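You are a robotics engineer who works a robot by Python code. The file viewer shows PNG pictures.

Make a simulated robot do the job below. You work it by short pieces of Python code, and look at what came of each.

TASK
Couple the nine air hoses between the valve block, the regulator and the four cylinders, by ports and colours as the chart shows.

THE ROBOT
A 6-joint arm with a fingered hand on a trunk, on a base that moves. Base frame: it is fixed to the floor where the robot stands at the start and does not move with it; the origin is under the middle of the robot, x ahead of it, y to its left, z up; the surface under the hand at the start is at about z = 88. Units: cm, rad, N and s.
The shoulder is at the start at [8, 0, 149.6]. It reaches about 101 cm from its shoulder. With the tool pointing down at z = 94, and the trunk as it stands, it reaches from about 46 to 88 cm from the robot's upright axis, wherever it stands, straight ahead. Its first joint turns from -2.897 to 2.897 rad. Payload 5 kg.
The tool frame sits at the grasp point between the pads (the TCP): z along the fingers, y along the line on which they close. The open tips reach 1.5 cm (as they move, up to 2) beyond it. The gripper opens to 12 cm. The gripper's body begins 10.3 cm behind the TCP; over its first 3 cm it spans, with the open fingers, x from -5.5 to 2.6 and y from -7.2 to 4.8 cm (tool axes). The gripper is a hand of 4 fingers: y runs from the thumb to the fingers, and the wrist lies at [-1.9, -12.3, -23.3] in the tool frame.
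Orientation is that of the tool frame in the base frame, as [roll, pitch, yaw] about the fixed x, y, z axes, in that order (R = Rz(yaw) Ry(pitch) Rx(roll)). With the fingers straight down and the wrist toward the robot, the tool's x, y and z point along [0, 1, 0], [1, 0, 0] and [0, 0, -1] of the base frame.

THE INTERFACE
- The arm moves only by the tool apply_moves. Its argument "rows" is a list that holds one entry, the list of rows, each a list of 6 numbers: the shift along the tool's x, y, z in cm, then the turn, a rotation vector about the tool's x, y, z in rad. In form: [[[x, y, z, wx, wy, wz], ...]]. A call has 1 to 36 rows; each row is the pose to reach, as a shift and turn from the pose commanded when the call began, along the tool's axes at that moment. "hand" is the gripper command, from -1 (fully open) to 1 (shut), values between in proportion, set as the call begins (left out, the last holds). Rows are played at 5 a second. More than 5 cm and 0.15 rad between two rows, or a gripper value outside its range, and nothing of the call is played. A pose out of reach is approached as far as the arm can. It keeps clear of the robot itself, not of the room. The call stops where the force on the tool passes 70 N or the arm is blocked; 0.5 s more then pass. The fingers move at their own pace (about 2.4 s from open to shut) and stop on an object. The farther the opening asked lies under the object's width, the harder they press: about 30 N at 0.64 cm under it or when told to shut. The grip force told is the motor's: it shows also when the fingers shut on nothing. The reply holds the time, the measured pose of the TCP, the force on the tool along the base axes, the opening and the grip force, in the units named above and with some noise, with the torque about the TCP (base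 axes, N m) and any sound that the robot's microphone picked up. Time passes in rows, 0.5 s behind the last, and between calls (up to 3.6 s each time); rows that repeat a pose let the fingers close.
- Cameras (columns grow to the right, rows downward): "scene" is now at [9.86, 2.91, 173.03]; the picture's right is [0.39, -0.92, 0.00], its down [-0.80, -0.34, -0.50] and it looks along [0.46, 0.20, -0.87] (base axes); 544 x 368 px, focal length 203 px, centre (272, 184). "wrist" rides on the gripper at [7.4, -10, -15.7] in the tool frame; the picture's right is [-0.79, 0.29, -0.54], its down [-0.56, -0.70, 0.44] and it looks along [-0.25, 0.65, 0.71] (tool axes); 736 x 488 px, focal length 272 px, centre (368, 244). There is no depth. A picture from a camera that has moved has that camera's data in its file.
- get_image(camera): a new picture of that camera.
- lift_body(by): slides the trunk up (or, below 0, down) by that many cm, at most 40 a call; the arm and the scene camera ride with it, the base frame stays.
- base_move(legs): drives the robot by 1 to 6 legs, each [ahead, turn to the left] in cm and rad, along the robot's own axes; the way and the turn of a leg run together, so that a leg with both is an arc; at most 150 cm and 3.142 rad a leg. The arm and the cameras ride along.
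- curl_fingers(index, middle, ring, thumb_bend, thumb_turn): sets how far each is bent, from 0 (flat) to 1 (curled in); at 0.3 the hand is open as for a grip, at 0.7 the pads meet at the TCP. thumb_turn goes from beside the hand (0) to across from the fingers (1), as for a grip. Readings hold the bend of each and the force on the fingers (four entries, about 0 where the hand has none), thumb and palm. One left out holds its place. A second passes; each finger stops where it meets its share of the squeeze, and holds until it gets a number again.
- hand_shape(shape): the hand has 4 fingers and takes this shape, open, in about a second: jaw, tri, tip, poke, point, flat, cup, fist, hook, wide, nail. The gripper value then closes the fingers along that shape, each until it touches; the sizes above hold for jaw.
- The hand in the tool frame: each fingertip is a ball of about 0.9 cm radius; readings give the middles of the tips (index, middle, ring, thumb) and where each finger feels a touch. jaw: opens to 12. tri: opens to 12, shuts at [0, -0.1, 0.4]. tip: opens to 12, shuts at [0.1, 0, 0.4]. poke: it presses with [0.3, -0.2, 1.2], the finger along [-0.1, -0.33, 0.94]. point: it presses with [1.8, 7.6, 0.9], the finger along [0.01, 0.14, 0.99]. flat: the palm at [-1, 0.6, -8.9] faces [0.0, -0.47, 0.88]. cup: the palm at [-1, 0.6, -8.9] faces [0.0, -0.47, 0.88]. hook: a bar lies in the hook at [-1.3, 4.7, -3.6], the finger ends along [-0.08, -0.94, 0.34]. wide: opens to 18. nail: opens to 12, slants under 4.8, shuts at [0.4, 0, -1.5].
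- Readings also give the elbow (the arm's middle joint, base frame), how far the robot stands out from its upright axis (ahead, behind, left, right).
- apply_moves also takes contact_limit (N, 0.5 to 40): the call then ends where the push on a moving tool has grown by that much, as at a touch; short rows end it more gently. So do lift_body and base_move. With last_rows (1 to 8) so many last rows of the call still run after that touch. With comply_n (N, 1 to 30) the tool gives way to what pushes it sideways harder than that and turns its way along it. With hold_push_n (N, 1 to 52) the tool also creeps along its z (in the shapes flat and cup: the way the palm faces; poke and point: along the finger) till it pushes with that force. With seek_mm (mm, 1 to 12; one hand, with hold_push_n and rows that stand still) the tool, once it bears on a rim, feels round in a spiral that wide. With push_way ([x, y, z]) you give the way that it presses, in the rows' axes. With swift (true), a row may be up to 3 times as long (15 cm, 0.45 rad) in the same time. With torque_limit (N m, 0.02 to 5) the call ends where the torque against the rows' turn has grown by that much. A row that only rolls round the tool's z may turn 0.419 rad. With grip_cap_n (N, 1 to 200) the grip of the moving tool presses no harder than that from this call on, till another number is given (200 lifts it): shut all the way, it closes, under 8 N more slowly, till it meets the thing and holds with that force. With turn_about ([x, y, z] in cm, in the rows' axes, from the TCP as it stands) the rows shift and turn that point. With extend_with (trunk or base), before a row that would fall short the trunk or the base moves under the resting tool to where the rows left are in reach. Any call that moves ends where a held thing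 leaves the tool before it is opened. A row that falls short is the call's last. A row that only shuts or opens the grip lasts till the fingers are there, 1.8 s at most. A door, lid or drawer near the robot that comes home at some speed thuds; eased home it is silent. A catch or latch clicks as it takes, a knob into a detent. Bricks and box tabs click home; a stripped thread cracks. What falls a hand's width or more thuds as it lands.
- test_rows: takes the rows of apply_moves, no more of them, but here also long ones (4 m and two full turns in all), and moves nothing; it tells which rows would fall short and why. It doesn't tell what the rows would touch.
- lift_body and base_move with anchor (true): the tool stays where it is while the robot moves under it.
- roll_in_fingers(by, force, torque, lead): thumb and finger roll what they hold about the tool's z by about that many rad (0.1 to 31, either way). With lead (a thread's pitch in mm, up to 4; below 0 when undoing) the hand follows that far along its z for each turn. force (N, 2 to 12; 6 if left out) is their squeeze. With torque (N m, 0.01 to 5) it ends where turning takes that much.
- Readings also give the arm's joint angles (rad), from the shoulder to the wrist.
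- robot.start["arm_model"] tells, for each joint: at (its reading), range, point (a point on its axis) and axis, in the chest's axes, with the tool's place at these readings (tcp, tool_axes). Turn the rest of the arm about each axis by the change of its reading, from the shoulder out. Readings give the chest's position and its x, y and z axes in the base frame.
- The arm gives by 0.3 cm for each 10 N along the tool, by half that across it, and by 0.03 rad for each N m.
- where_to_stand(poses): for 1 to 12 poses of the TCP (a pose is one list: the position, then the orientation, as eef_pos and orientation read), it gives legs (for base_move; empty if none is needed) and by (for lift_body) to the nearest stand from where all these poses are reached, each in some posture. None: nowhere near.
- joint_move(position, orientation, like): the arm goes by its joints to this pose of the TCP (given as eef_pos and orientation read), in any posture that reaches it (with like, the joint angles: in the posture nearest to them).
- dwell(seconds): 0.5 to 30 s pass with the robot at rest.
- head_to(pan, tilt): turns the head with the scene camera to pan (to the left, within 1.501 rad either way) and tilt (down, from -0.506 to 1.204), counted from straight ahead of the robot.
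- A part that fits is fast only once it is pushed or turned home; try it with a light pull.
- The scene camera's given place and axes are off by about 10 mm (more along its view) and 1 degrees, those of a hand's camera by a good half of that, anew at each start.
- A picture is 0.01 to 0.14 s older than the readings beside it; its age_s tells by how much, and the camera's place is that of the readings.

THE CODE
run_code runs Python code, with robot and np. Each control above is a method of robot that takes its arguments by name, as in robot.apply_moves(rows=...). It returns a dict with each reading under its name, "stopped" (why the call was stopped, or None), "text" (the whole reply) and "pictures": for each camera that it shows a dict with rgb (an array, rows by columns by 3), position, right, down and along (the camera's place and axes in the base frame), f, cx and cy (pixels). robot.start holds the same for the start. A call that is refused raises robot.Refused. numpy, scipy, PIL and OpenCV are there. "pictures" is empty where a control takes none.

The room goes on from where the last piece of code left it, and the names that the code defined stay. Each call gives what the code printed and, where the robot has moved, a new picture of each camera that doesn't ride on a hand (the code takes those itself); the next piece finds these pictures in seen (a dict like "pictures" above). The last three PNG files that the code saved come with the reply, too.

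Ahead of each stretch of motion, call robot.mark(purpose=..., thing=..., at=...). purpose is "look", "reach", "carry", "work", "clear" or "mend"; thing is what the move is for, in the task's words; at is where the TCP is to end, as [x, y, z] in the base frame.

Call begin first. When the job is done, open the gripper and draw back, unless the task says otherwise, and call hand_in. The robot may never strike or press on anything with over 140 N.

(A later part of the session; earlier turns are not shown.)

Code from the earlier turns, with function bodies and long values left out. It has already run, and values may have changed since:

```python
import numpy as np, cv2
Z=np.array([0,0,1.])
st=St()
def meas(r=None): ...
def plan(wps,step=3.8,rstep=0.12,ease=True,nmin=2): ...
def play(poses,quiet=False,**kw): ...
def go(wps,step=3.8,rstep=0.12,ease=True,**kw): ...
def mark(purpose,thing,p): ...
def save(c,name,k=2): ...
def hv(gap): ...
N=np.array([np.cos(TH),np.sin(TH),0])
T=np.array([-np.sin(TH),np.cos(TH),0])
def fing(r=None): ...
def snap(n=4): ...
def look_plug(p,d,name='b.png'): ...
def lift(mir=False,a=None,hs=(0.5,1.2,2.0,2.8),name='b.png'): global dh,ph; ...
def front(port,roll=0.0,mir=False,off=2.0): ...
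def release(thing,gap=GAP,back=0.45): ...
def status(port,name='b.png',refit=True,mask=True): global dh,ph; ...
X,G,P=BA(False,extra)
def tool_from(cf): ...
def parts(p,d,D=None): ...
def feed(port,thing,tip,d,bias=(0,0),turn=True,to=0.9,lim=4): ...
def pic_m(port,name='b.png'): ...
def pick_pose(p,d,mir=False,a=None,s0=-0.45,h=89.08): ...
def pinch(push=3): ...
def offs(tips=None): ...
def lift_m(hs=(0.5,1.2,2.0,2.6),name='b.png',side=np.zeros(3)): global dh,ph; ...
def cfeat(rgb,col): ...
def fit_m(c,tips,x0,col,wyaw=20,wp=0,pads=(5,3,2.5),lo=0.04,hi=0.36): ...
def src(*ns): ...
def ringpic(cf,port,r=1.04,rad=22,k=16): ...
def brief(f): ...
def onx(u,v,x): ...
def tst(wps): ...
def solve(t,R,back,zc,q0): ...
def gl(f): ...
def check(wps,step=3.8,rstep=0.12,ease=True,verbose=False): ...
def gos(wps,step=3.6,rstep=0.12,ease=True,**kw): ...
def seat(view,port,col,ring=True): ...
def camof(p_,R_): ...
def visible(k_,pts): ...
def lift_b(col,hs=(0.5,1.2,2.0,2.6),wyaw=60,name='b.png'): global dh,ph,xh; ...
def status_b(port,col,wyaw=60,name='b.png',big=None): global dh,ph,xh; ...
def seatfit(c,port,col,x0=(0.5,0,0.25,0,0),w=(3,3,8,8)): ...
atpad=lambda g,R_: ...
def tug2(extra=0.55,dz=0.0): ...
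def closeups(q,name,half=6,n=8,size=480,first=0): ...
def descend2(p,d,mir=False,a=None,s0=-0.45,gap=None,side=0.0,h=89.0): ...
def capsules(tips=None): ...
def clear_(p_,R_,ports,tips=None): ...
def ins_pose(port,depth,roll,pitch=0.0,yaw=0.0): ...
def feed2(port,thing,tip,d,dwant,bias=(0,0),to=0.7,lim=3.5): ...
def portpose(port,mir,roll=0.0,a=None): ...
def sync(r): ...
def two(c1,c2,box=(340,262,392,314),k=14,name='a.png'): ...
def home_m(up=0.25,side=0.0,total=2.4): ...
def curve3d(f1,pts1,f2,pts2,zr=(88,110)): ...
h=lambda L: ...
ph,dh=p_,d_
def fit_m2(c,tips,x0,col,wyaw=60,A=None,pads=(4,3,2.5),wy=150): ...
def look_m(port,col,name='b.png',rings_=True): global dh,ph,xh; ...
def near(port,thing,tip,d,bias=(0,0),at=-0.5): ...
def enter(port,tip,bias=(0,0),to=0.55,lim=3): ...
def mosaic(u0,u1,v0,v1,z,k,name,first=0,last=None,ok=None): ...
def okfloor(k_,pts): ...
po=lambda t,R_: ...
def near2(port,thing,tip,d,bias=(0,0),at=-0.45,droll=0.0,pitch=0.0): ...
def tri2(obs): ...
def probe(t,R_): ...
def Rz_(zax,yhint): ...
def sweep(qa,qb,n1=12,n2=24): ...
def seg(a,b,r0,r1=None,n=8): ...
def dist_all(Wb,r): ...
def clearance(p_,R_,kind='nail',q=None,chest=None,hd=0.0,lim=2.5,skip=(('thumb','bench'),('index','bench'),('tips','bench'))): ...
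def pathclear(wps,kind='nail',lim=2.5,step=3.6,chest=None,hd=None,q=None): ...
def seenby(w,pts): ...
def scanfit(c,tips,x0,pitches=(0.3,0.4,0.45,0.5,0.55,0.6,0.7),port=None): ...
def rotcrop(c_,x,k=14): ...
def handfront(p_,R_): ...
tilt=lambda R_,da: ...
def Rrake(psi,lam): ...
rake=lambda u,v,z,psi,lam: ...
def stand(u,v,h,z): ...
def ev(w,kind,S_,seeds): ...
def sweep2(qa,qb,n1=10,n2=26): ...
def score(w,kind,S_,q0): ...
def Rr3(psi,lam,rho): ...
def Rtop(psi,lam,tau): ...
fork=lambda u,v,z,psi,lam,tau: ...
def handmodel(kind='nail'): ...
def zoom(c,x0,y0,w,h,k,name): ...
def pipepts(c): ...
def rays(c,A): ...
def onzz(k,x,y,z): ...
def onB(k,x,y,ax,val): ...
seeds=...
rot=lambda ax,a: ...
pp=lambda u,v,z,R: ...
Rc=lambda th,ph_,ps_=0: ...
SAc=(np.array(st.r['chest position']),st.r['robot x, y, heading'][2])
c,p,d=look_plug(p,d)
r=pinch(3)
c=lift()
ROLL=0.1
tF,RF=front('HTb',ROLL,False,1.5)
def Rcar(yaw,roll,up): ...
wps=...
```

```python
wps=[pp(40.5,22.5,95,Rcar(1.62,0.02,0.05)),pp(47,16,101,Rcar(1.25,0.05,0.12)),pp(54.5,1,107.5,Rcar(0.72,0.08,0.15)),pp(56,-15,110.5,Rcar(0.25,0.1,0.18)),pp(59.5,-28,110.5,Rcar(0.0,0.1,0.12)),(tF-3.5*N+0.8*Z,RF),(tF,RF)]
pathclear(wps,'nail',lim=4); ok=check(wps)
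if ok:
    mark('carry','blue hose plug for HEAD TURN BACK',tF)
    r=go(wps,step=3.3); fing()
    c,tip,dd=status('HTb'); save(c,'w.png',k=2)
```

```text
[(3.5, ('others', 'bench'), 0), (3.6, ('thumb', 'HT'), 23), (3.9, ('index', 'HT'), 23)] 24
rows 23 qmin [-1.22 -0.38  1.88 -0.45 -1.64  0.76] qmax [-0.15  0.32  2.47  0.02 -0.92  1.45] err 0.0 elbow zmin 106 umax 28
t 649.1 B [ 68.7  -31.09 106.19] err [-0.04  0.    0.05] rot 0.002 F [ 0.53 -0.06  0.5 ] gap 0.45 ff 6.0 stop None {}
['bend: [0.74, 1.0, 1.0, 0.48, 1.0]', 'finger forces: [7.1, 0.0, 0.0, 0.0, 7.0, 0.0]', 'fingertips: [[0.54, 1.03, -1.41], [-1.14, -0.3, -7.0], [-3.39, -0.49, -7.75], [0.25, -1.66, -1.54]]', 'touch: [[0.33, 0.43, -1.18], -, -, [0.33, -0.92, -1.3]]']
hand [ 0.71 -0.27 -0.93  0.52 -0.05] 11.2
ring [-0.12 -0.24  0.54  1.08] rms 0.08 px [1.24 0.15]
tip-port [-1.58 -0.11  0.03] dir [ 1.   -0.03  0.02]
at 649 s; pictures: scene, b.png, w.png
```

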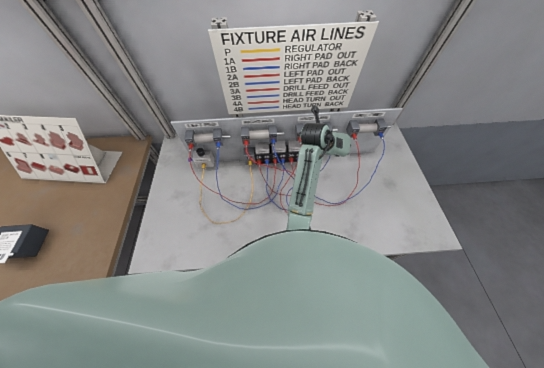

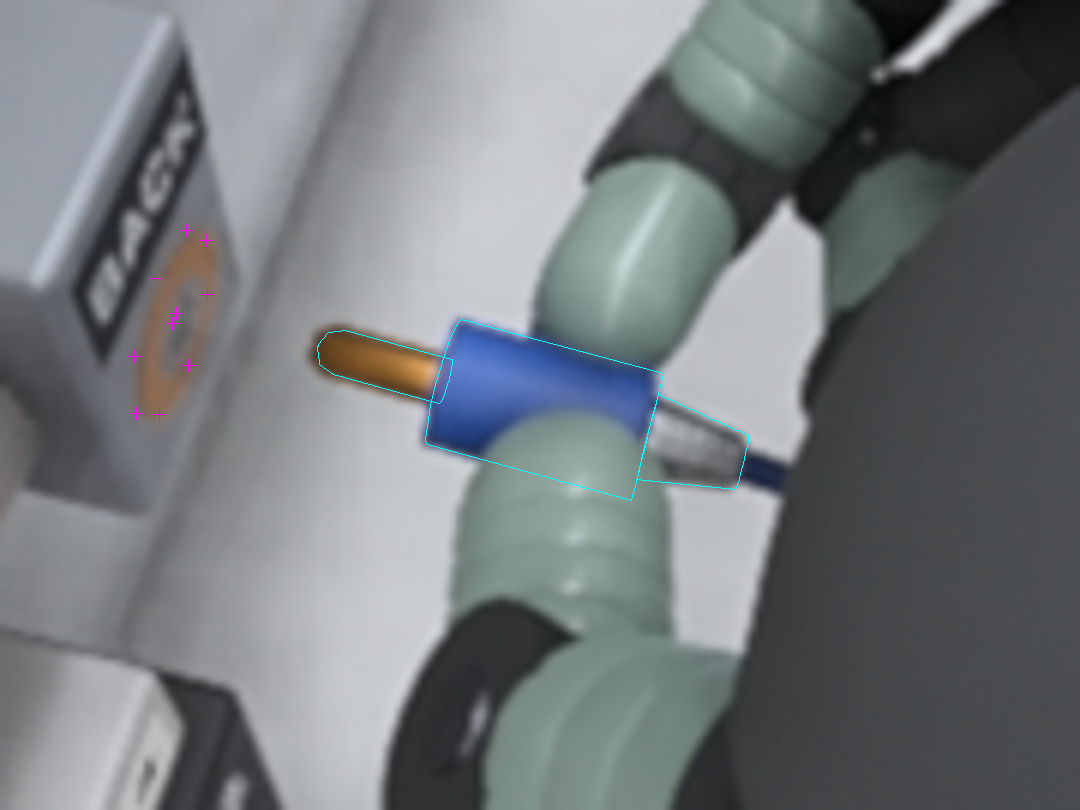

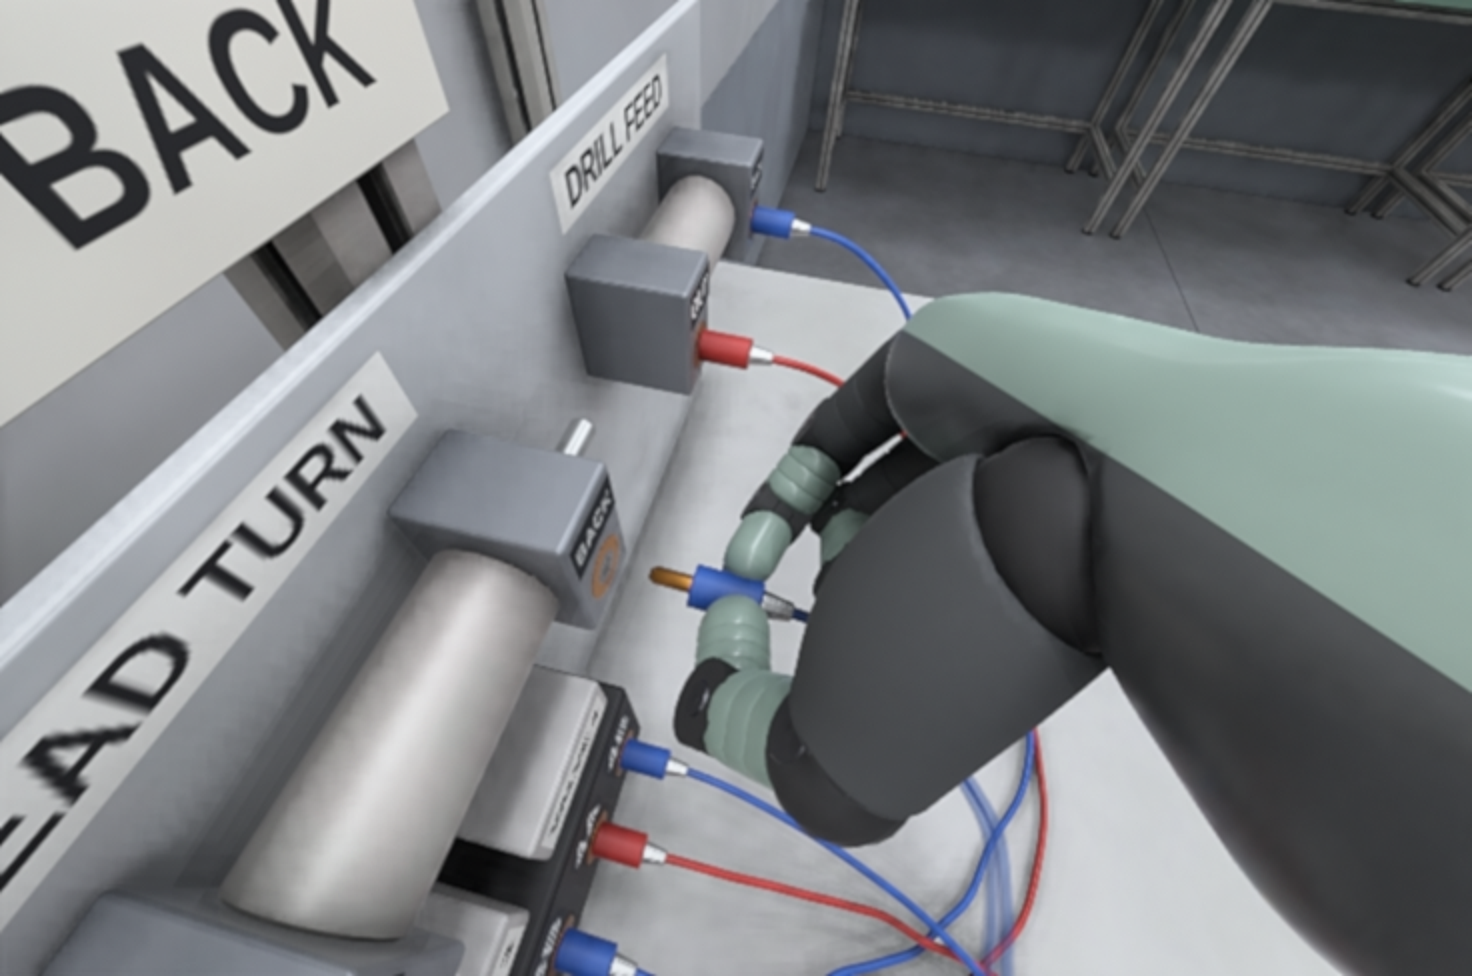

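```python
bias=(-0.06,-0.11)
r=near2('HTb','blue hose plug into HEAD TURN BACK',tip,dd,bias)
cA,tip,dd=status('HTb')
```

```text
t 650.1 B [ 69.69 -31.05 106.16] err [-0.16  0.08  0.1 ] rot 0.005 F [-0.62 -1.14 -0.6 ] gap 0.46 ff 6.5 stop None {}
hand [ 0.71 -0.27 -0.93  0.52 -0.05] 12.3
ring [-0.05 -0.17  0.52  1.08] rms 0.10 px [0.46 0.67]
tip-port [-0.47  0.11 -0.1 ] dir [ 1.  0. -0.]
at 650 s; pictures: scene, b.png
```

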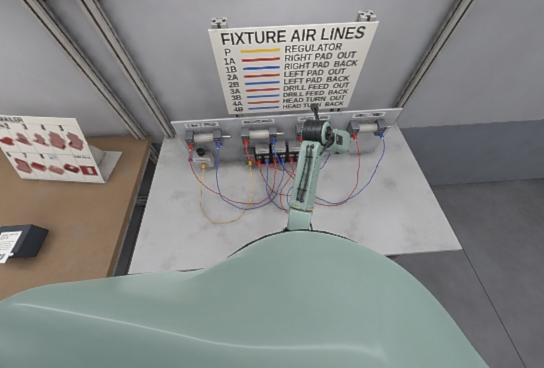

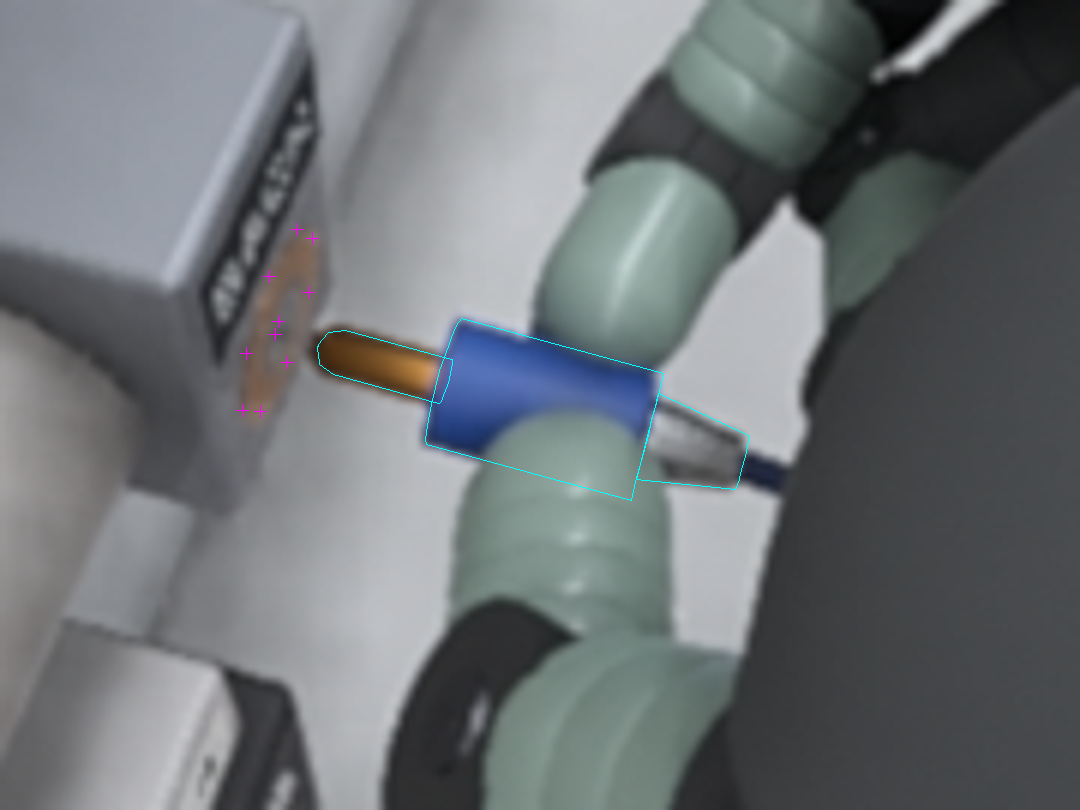

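```python
bias=(-0.01,-0.13)
dep=enter('HTb',tip,bias,to=0.45,lim=3.5); fing()
c,tip2,dd2=status('HTb',refit=False); two(cA,c,box=(305,268,365,312),k=11)
```

```text
t 651.6 B [ 70.6  -31.08 106.07] err [-0.17  0.17  0.05] rot 0.002 F [-1.89 -0.33  0.2 ] gap 0.46 ff 6.5 stop None {}
depth 0.43
['bend: [0.74, 1.0, 1.0, 0.48, 1.0]', 'finger forces: [6.6, 0.0, 0.0, 0.0, 6.1, 0.0]', 'fingertips: [[0.54, 1.03, -1.41], [-1.14, -0.3, -7.0], [-3.39, -0.49, -7.75], [0.32, -1.65, -1.67]]', 'touch: [[0.27, 0.36, -1.03], -, -, [0.33, -0.86, -1.07]]']
tip-port [ 0.33  0.1  -0.14] dir [ 1. -0. -0.]
at 652 s; pictures: scene, b.png, a.png
```

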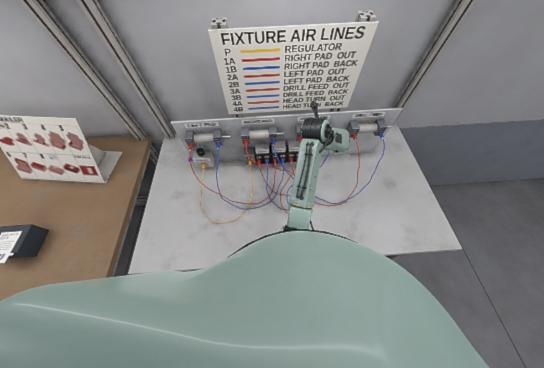

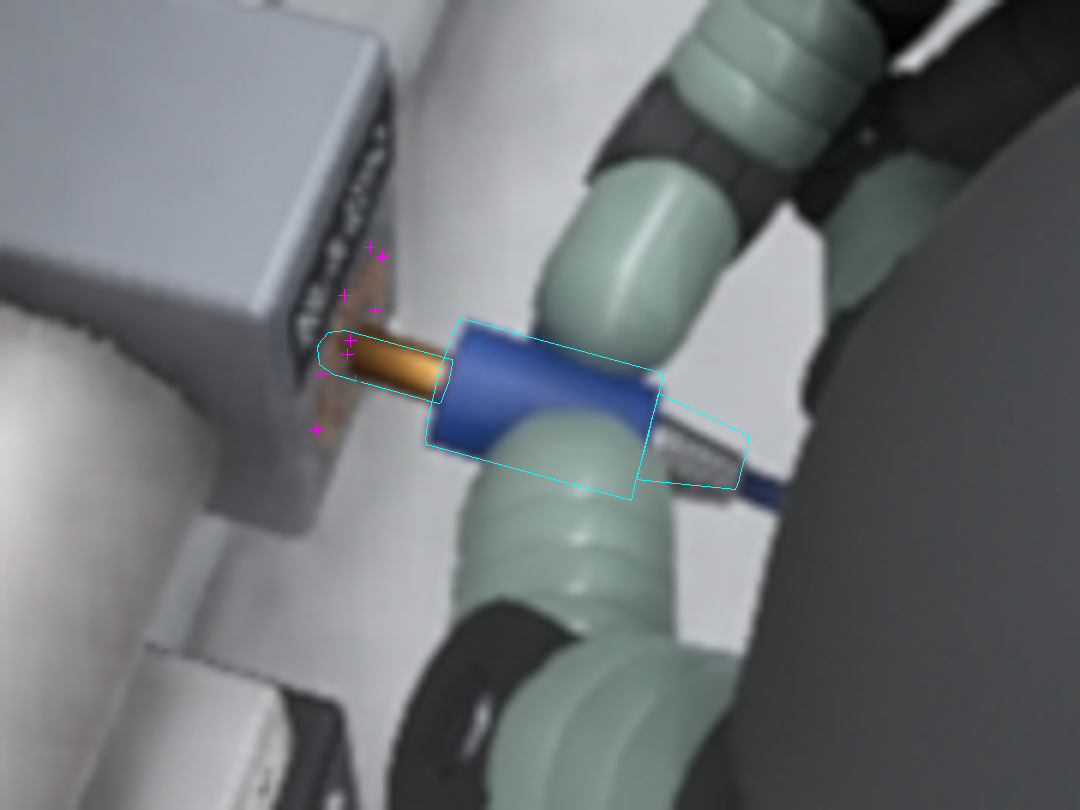

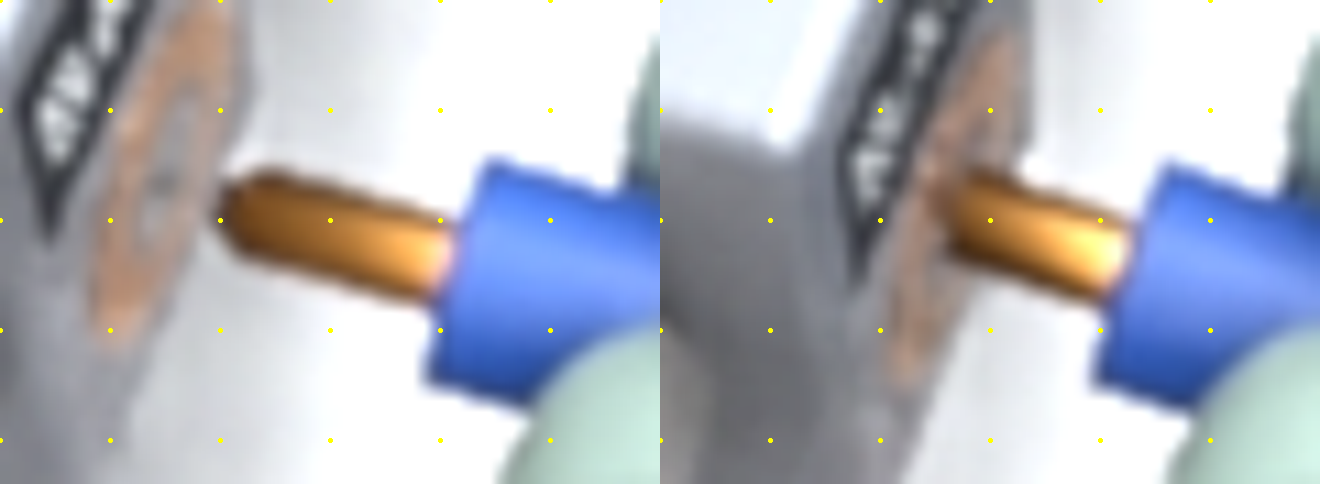

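```python
c2=snap(8)
ps_,ds_,im=seatfit(c2,'HTb','b',x0=(0.35,-0.05,0.03,0,-0.05),w=(1,1,6,6)); im.save('b.png')
c3,tip3,dd3=status('HTb',name='c.png'); print(ph,dh)
```

```text
seat [ 0.26 -0.06  0.02 -0.06 -0.3 ] 8.3
hand [ 0.6  -0.26 -0.87  0.49  0.  ] 13.2
ring [-0.04 -0.24  0.    1.12] rms 0.43 px [0.37 1.18]
tip-port [ 0.25 -0.04 -0.2 ] dir [ 1.   -0.06  0.02]
[ 0.6  -0.26 -0.87] [0.88 0.   0.47]
at 652 s; pictures: b.png, c.png
```

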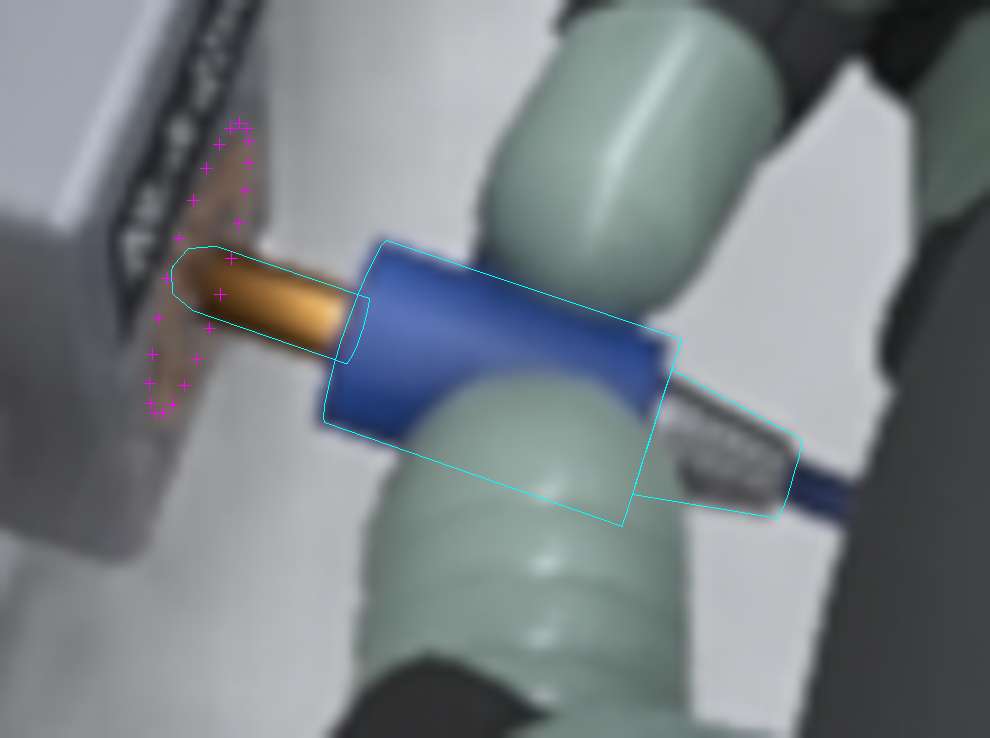

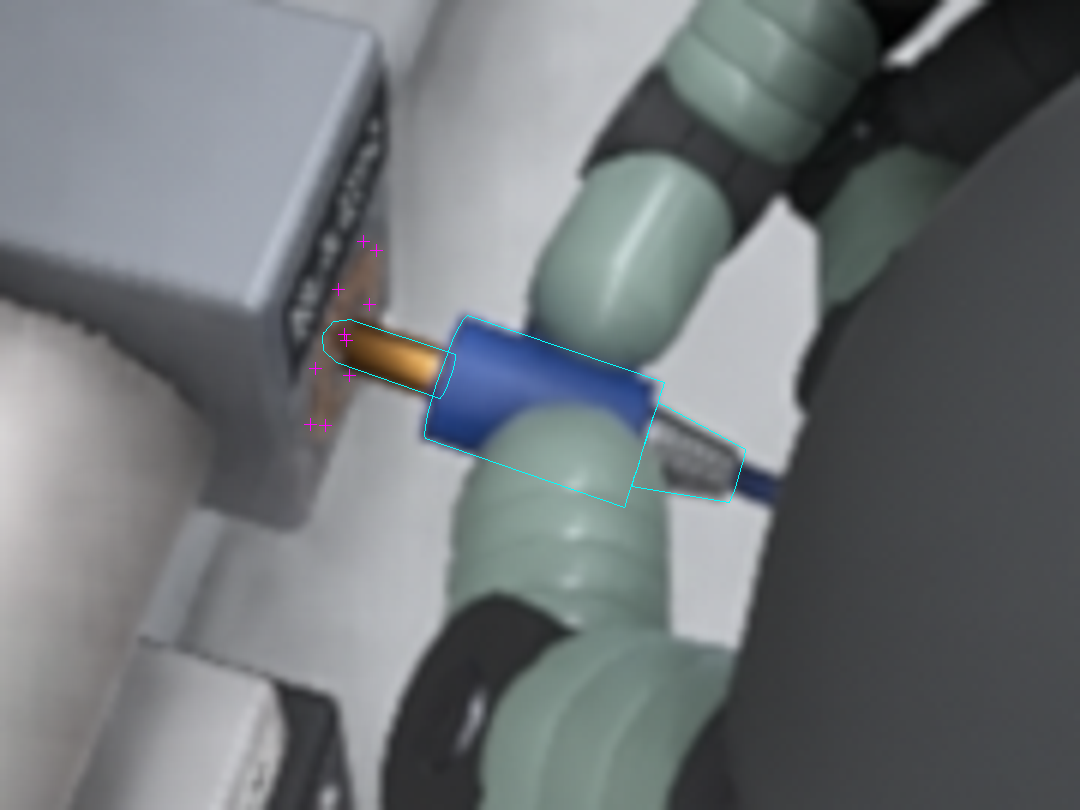

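```python
r=home_m(0.05,-0.2,total=2.5)
c=snap(6); zoom(c,300,230,140,120,7,'a.png')
```

```text
t 653.7 B [ 72.08 -31.19 106.32] err [-0.59  0.09  0.2 ] rot 0.003 F [-15.76   3.48   1.7 ] gap 0.39 ff 29.7 stop None {'heard': 'snap'}
['bend: [0.75, 1.0, 1.0, 0.48, 1.0]', 'finger forces: [27.3, 0.0, 0.0, 0.0, 30.9, 0.0]', 'fingertips: [[0.54, 1.03, -1.41], [-1.14, -0.3, -7.0], [-3.39, -0.49, -7.75], [-0.04, -1.46, -1.65]]', 'touch: [[0.12, 0.42, -0.89], -, -, [0.06, -0.91, -1.02]]', 'heard: snap']
depth 1.91
at 654 s; pictures: scene, a.png
```

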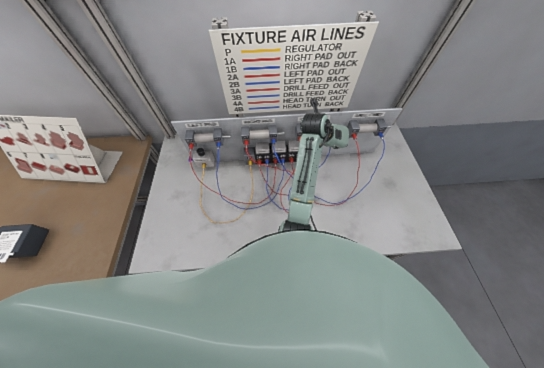

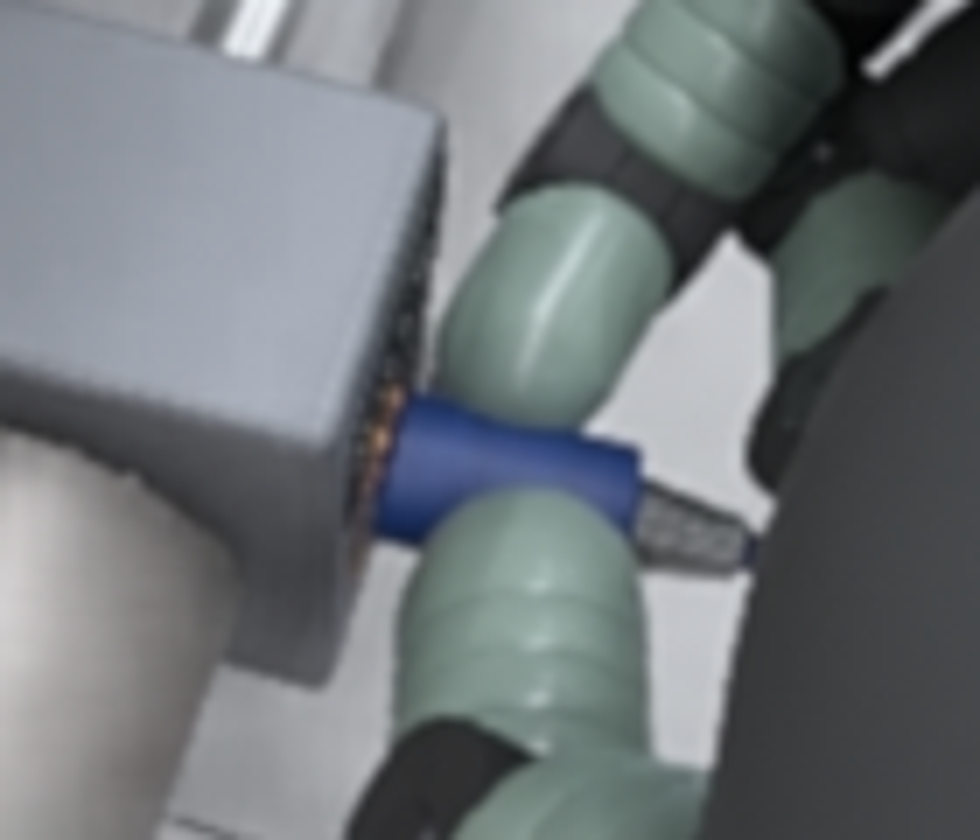

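```python
r=tug2(extra=0.36); fing(); print('depth %.2f'%((meas()[0]-st.base)@N))
c=snap(4); zoom(c,300,230,140,120,7,'a.png')
r=release('blue hose plug in HEAD TURN BACK',gap=2.5,back=0.45)
c=snap(4); zoom(c,300,230,140,120,7,'b.png'); save(c,'w.png',k=2)
```

```text
t 654.9 B [ 71.95 -31.26 106.21] err [0.57 0.02 0.09] rot 0.004 F [9.49 0.06 1.7 ] gap 0.28 ff 30.1 stop None {}
['bend: [0.75, 1.0, 1.0, 0.48, 1.0]', 'finger forces: [28.9, 0.1, 0.1, 0.0, 27.2, 0.0]', 'fingertips: [[0.54, 0.99, -1.26], [-1.14, -0.3, -7.0], [-3.39, -0.49, -7.75], [0.11, -1.5, -1.67]]', 'touch: [[0.35, 0.38, -0.86], -, -, [0.19, -0.86, -1.16]]']
depth 1.78
gap 2.85
at 656 s; pictures: scene, a.png, b.png, w.png
```

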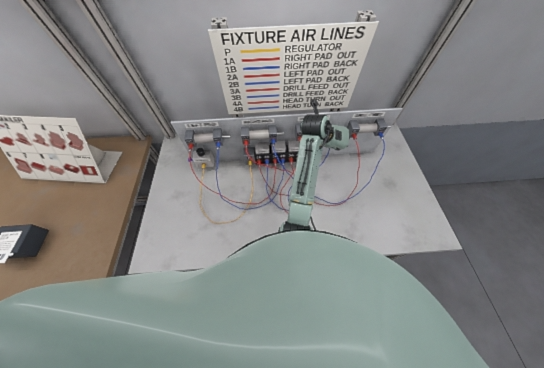

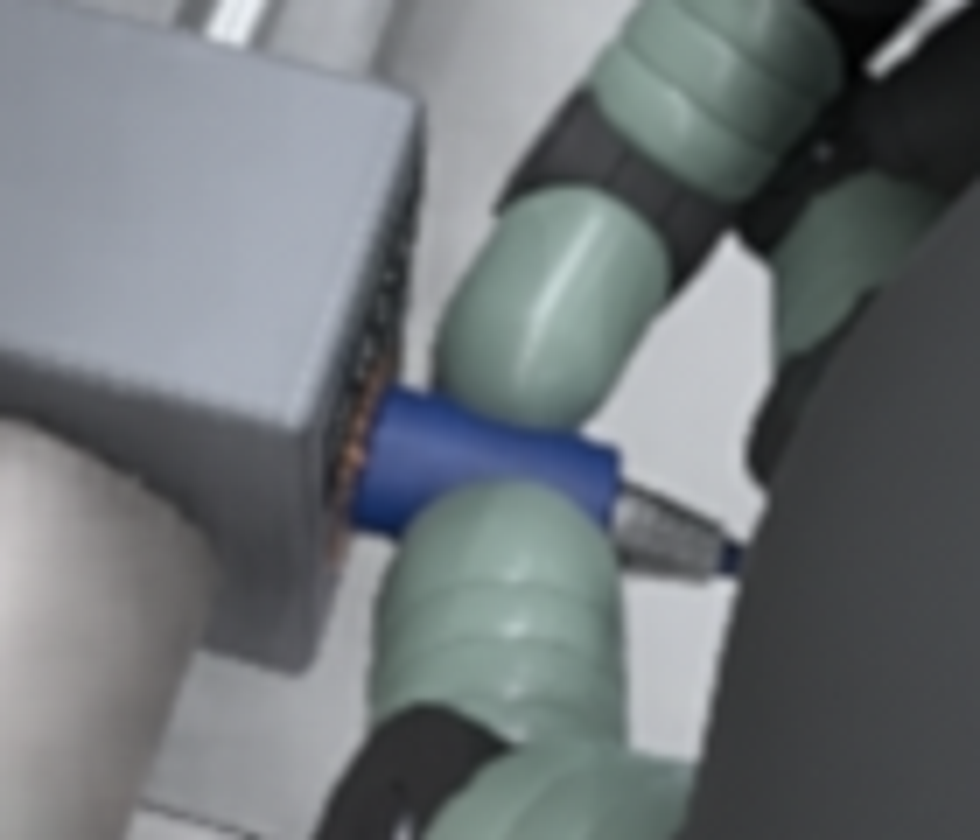

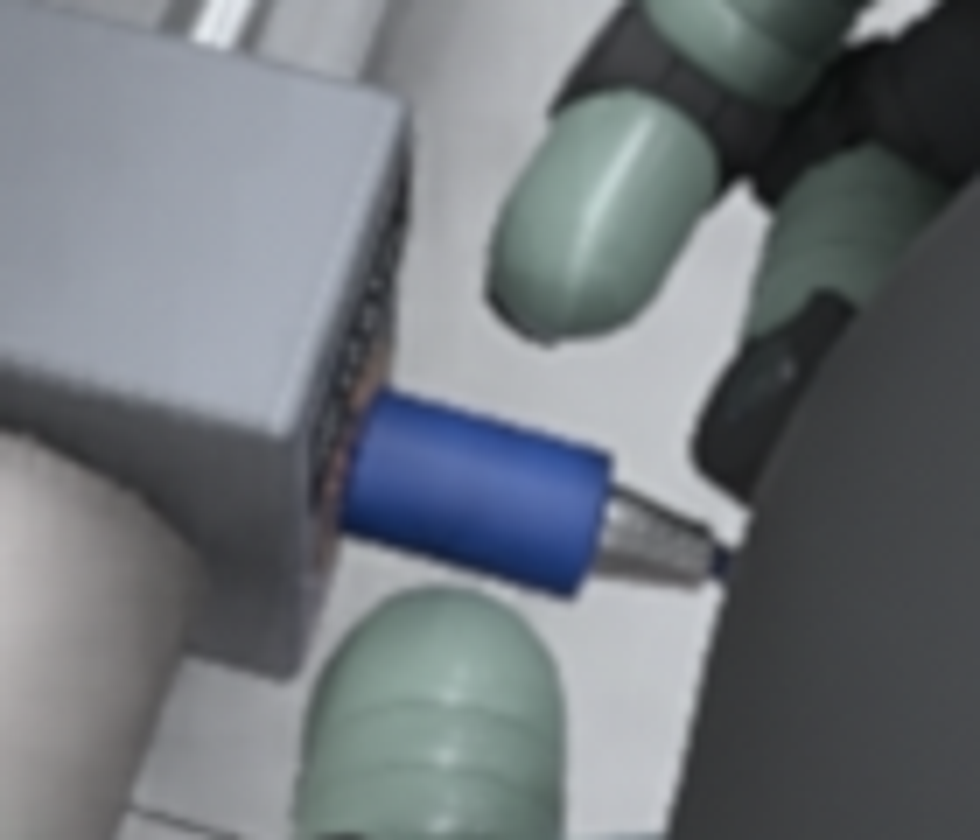

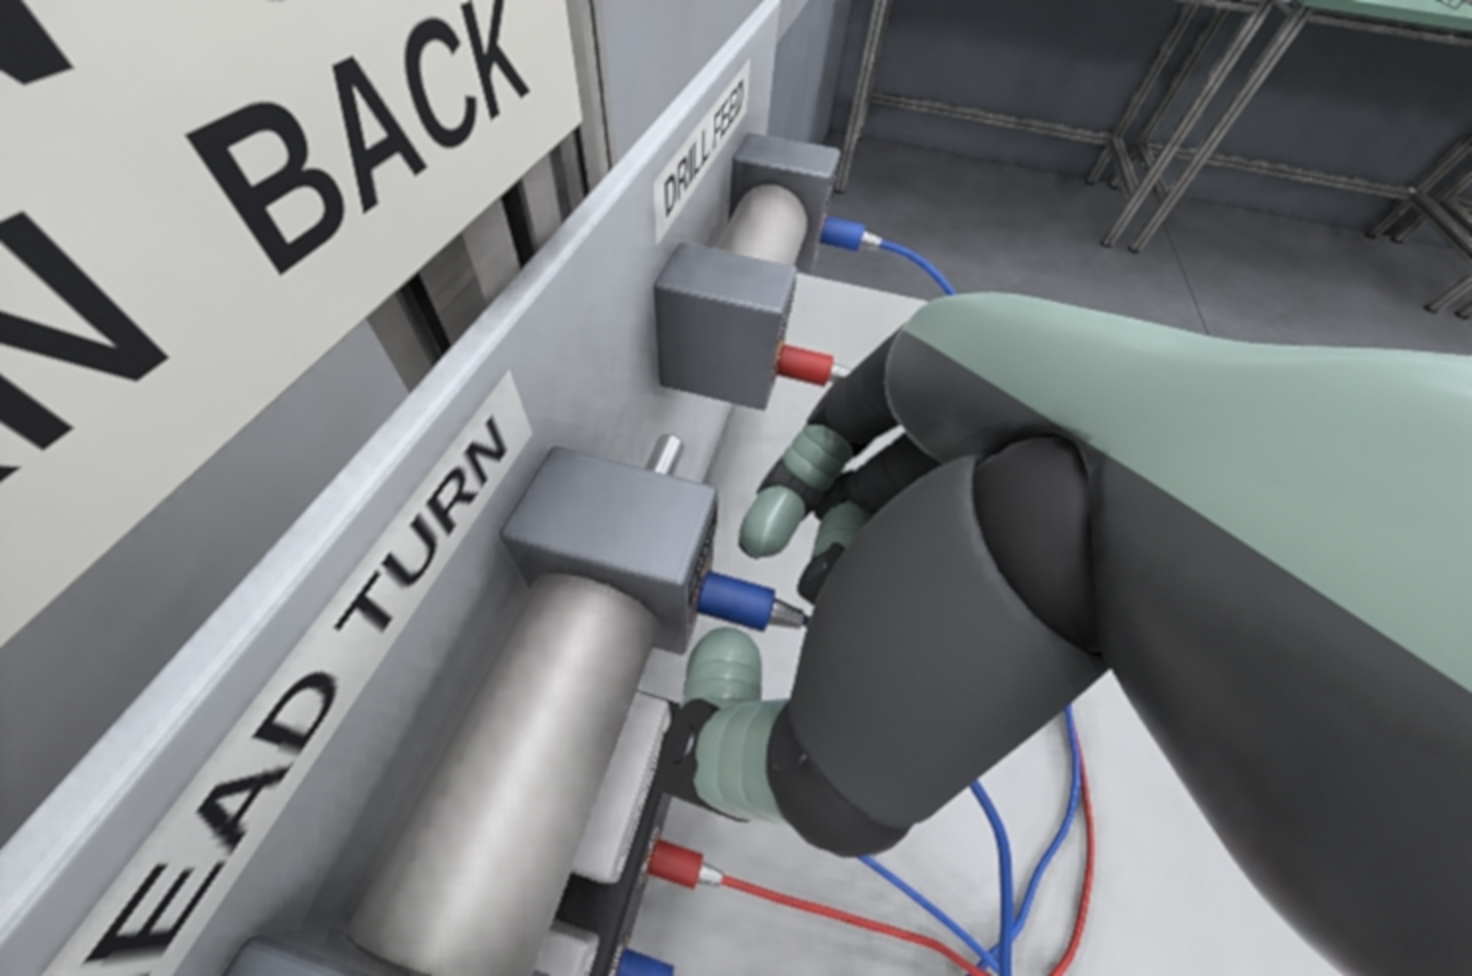

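```python
p_,R_=st.p,st.R; up_=R_@np.array([0.5,0,-0.86])
end=pp(49,-42,117,Rcar(1.15,0.0,0.0))
w1=[(p_-1.0*N+1.2*up_,R_),(p_-4.5*N+4*Z,R_)]
mark('clear','blue hose plug in HEAD TURN BACK',end[0])
w2=[pp(59,-34,114.5,Rcar(0.35,0.07,0.03)),end]
pathclear(w1+w2,'nail',lim=3)
if check(w1+w2):
    ps=plan(w1+w2,3.2,0.1); k=next(i for i,(a,b) in enumerate(ps) if (a-p_)@Z>3.2)+1
    r=play(ps[:k],quiet=True); r=play(ps[k:],hand=-1); fing(); print(r['finger_gap'])
    c=snap(8); save(c,'w.png',k=2)
    S=[robot.get_image(camera='scene')['pictures']['scene'] for _ in range(12)]; s=dict(S[-1]); s['rgb']=np.mean([x['rgb'] for x in S],0); zoom(s,165,10,245,235,6,'s.png')
```

```text
[(1.2, ('thumb', 'HT'), 0), (1.4, ('index', 'HT'), 0)] 14
rows 14 qmin [-0.18  0.26  1.81 -0.44 -1.95 -0.02] qmax [ 0.63  0.46  2.23  0.81 -1.6   1.38] err 0.0 elbow zmin 109 umax 30
t 660.2 B [ 49.13 -41.88 115.57] err [-0.16 -0.18  0.11] rot 0.005 F [ 0.31 -0.06  0.1 ] gap 11.15 ff 0.0 stop None {}
['bend: [0.32, 0.93, 0.95, 0.33, 0.97]', 'finger forces: [0.0, 0.0, 0.1, 0.0, 0.1, 0.0]', 'fingertips: [[-0.05, 6.27, 0.42], [-1.14, -0.35, -5.58], [-3.26, -0.8, -6.6], [-0.05, -7.01, 0.21]]']
11.15
at 664 s; pictures: scene, w.png, s.png
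```

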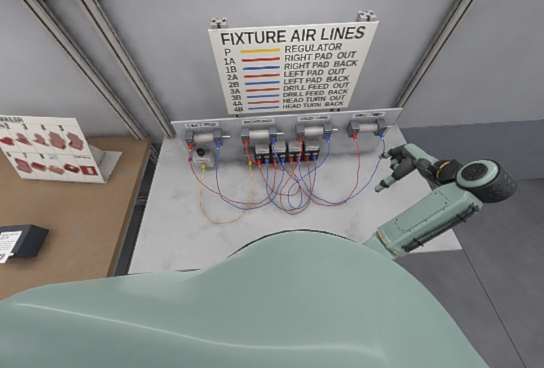

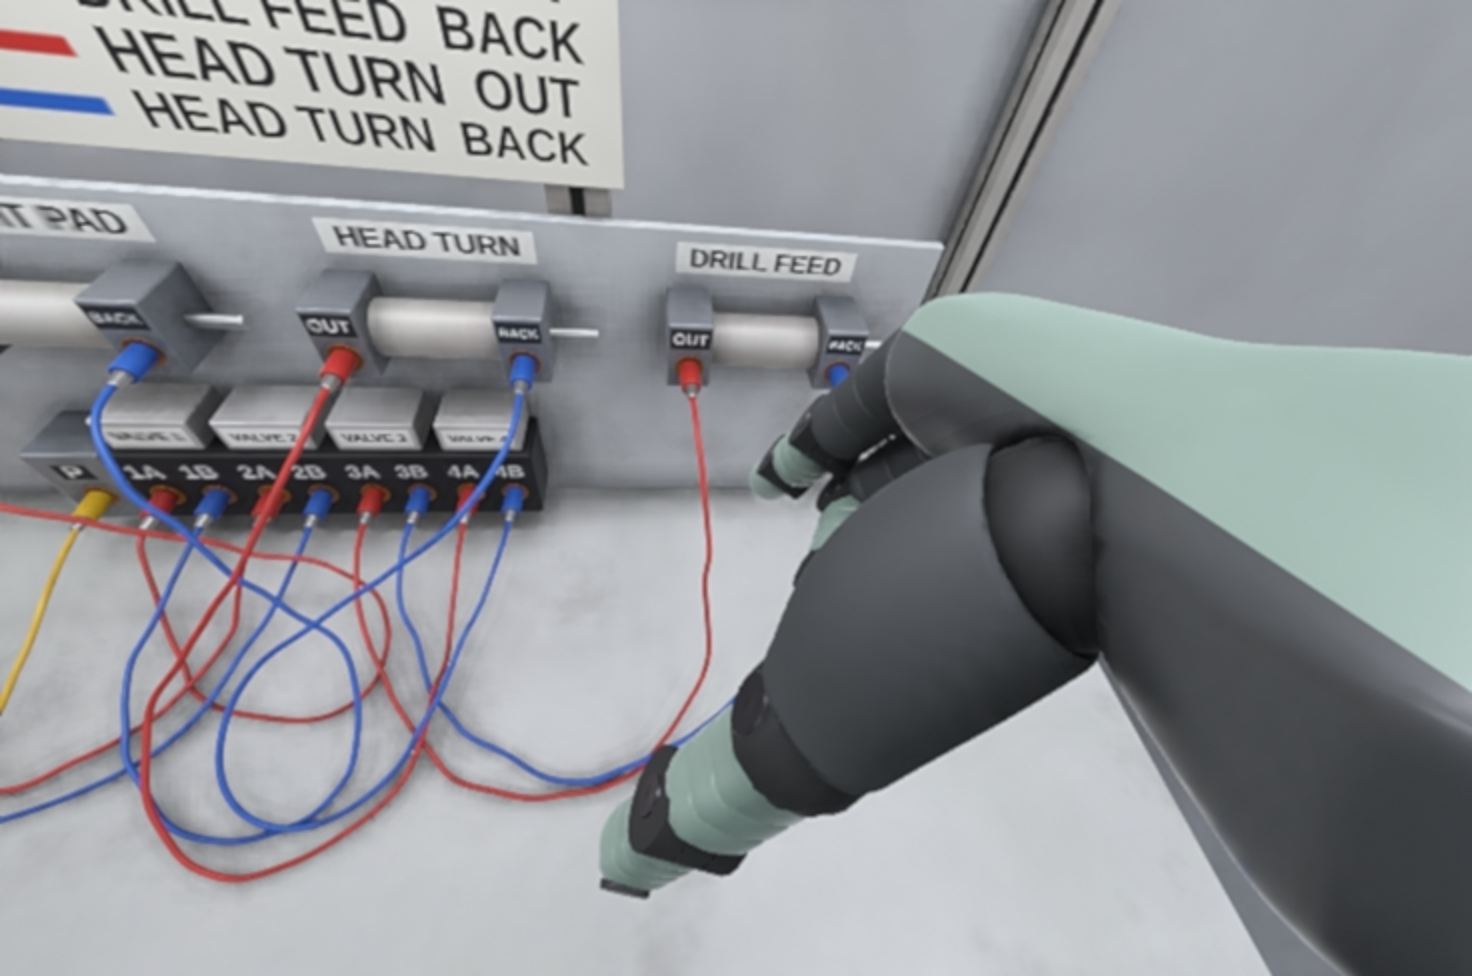

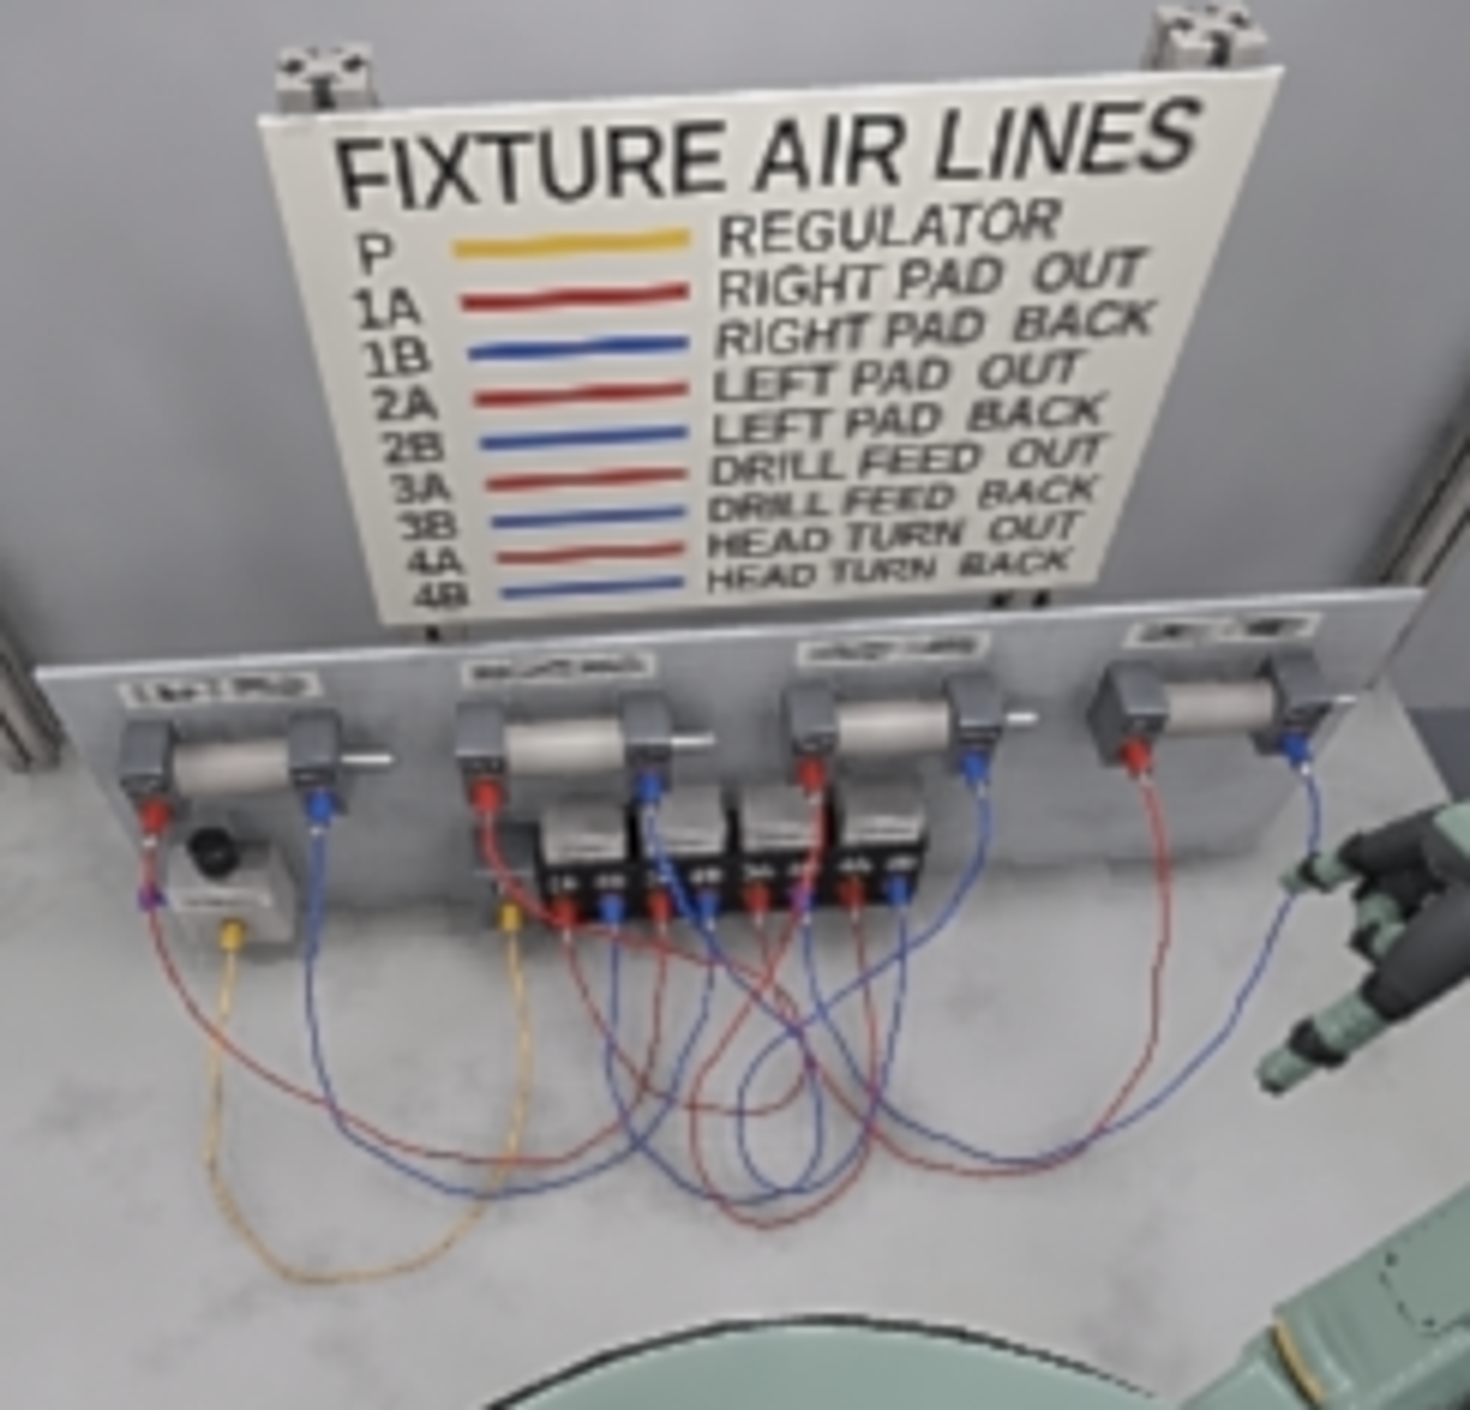

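Request:
hand_in()

```text
Handed in.
```

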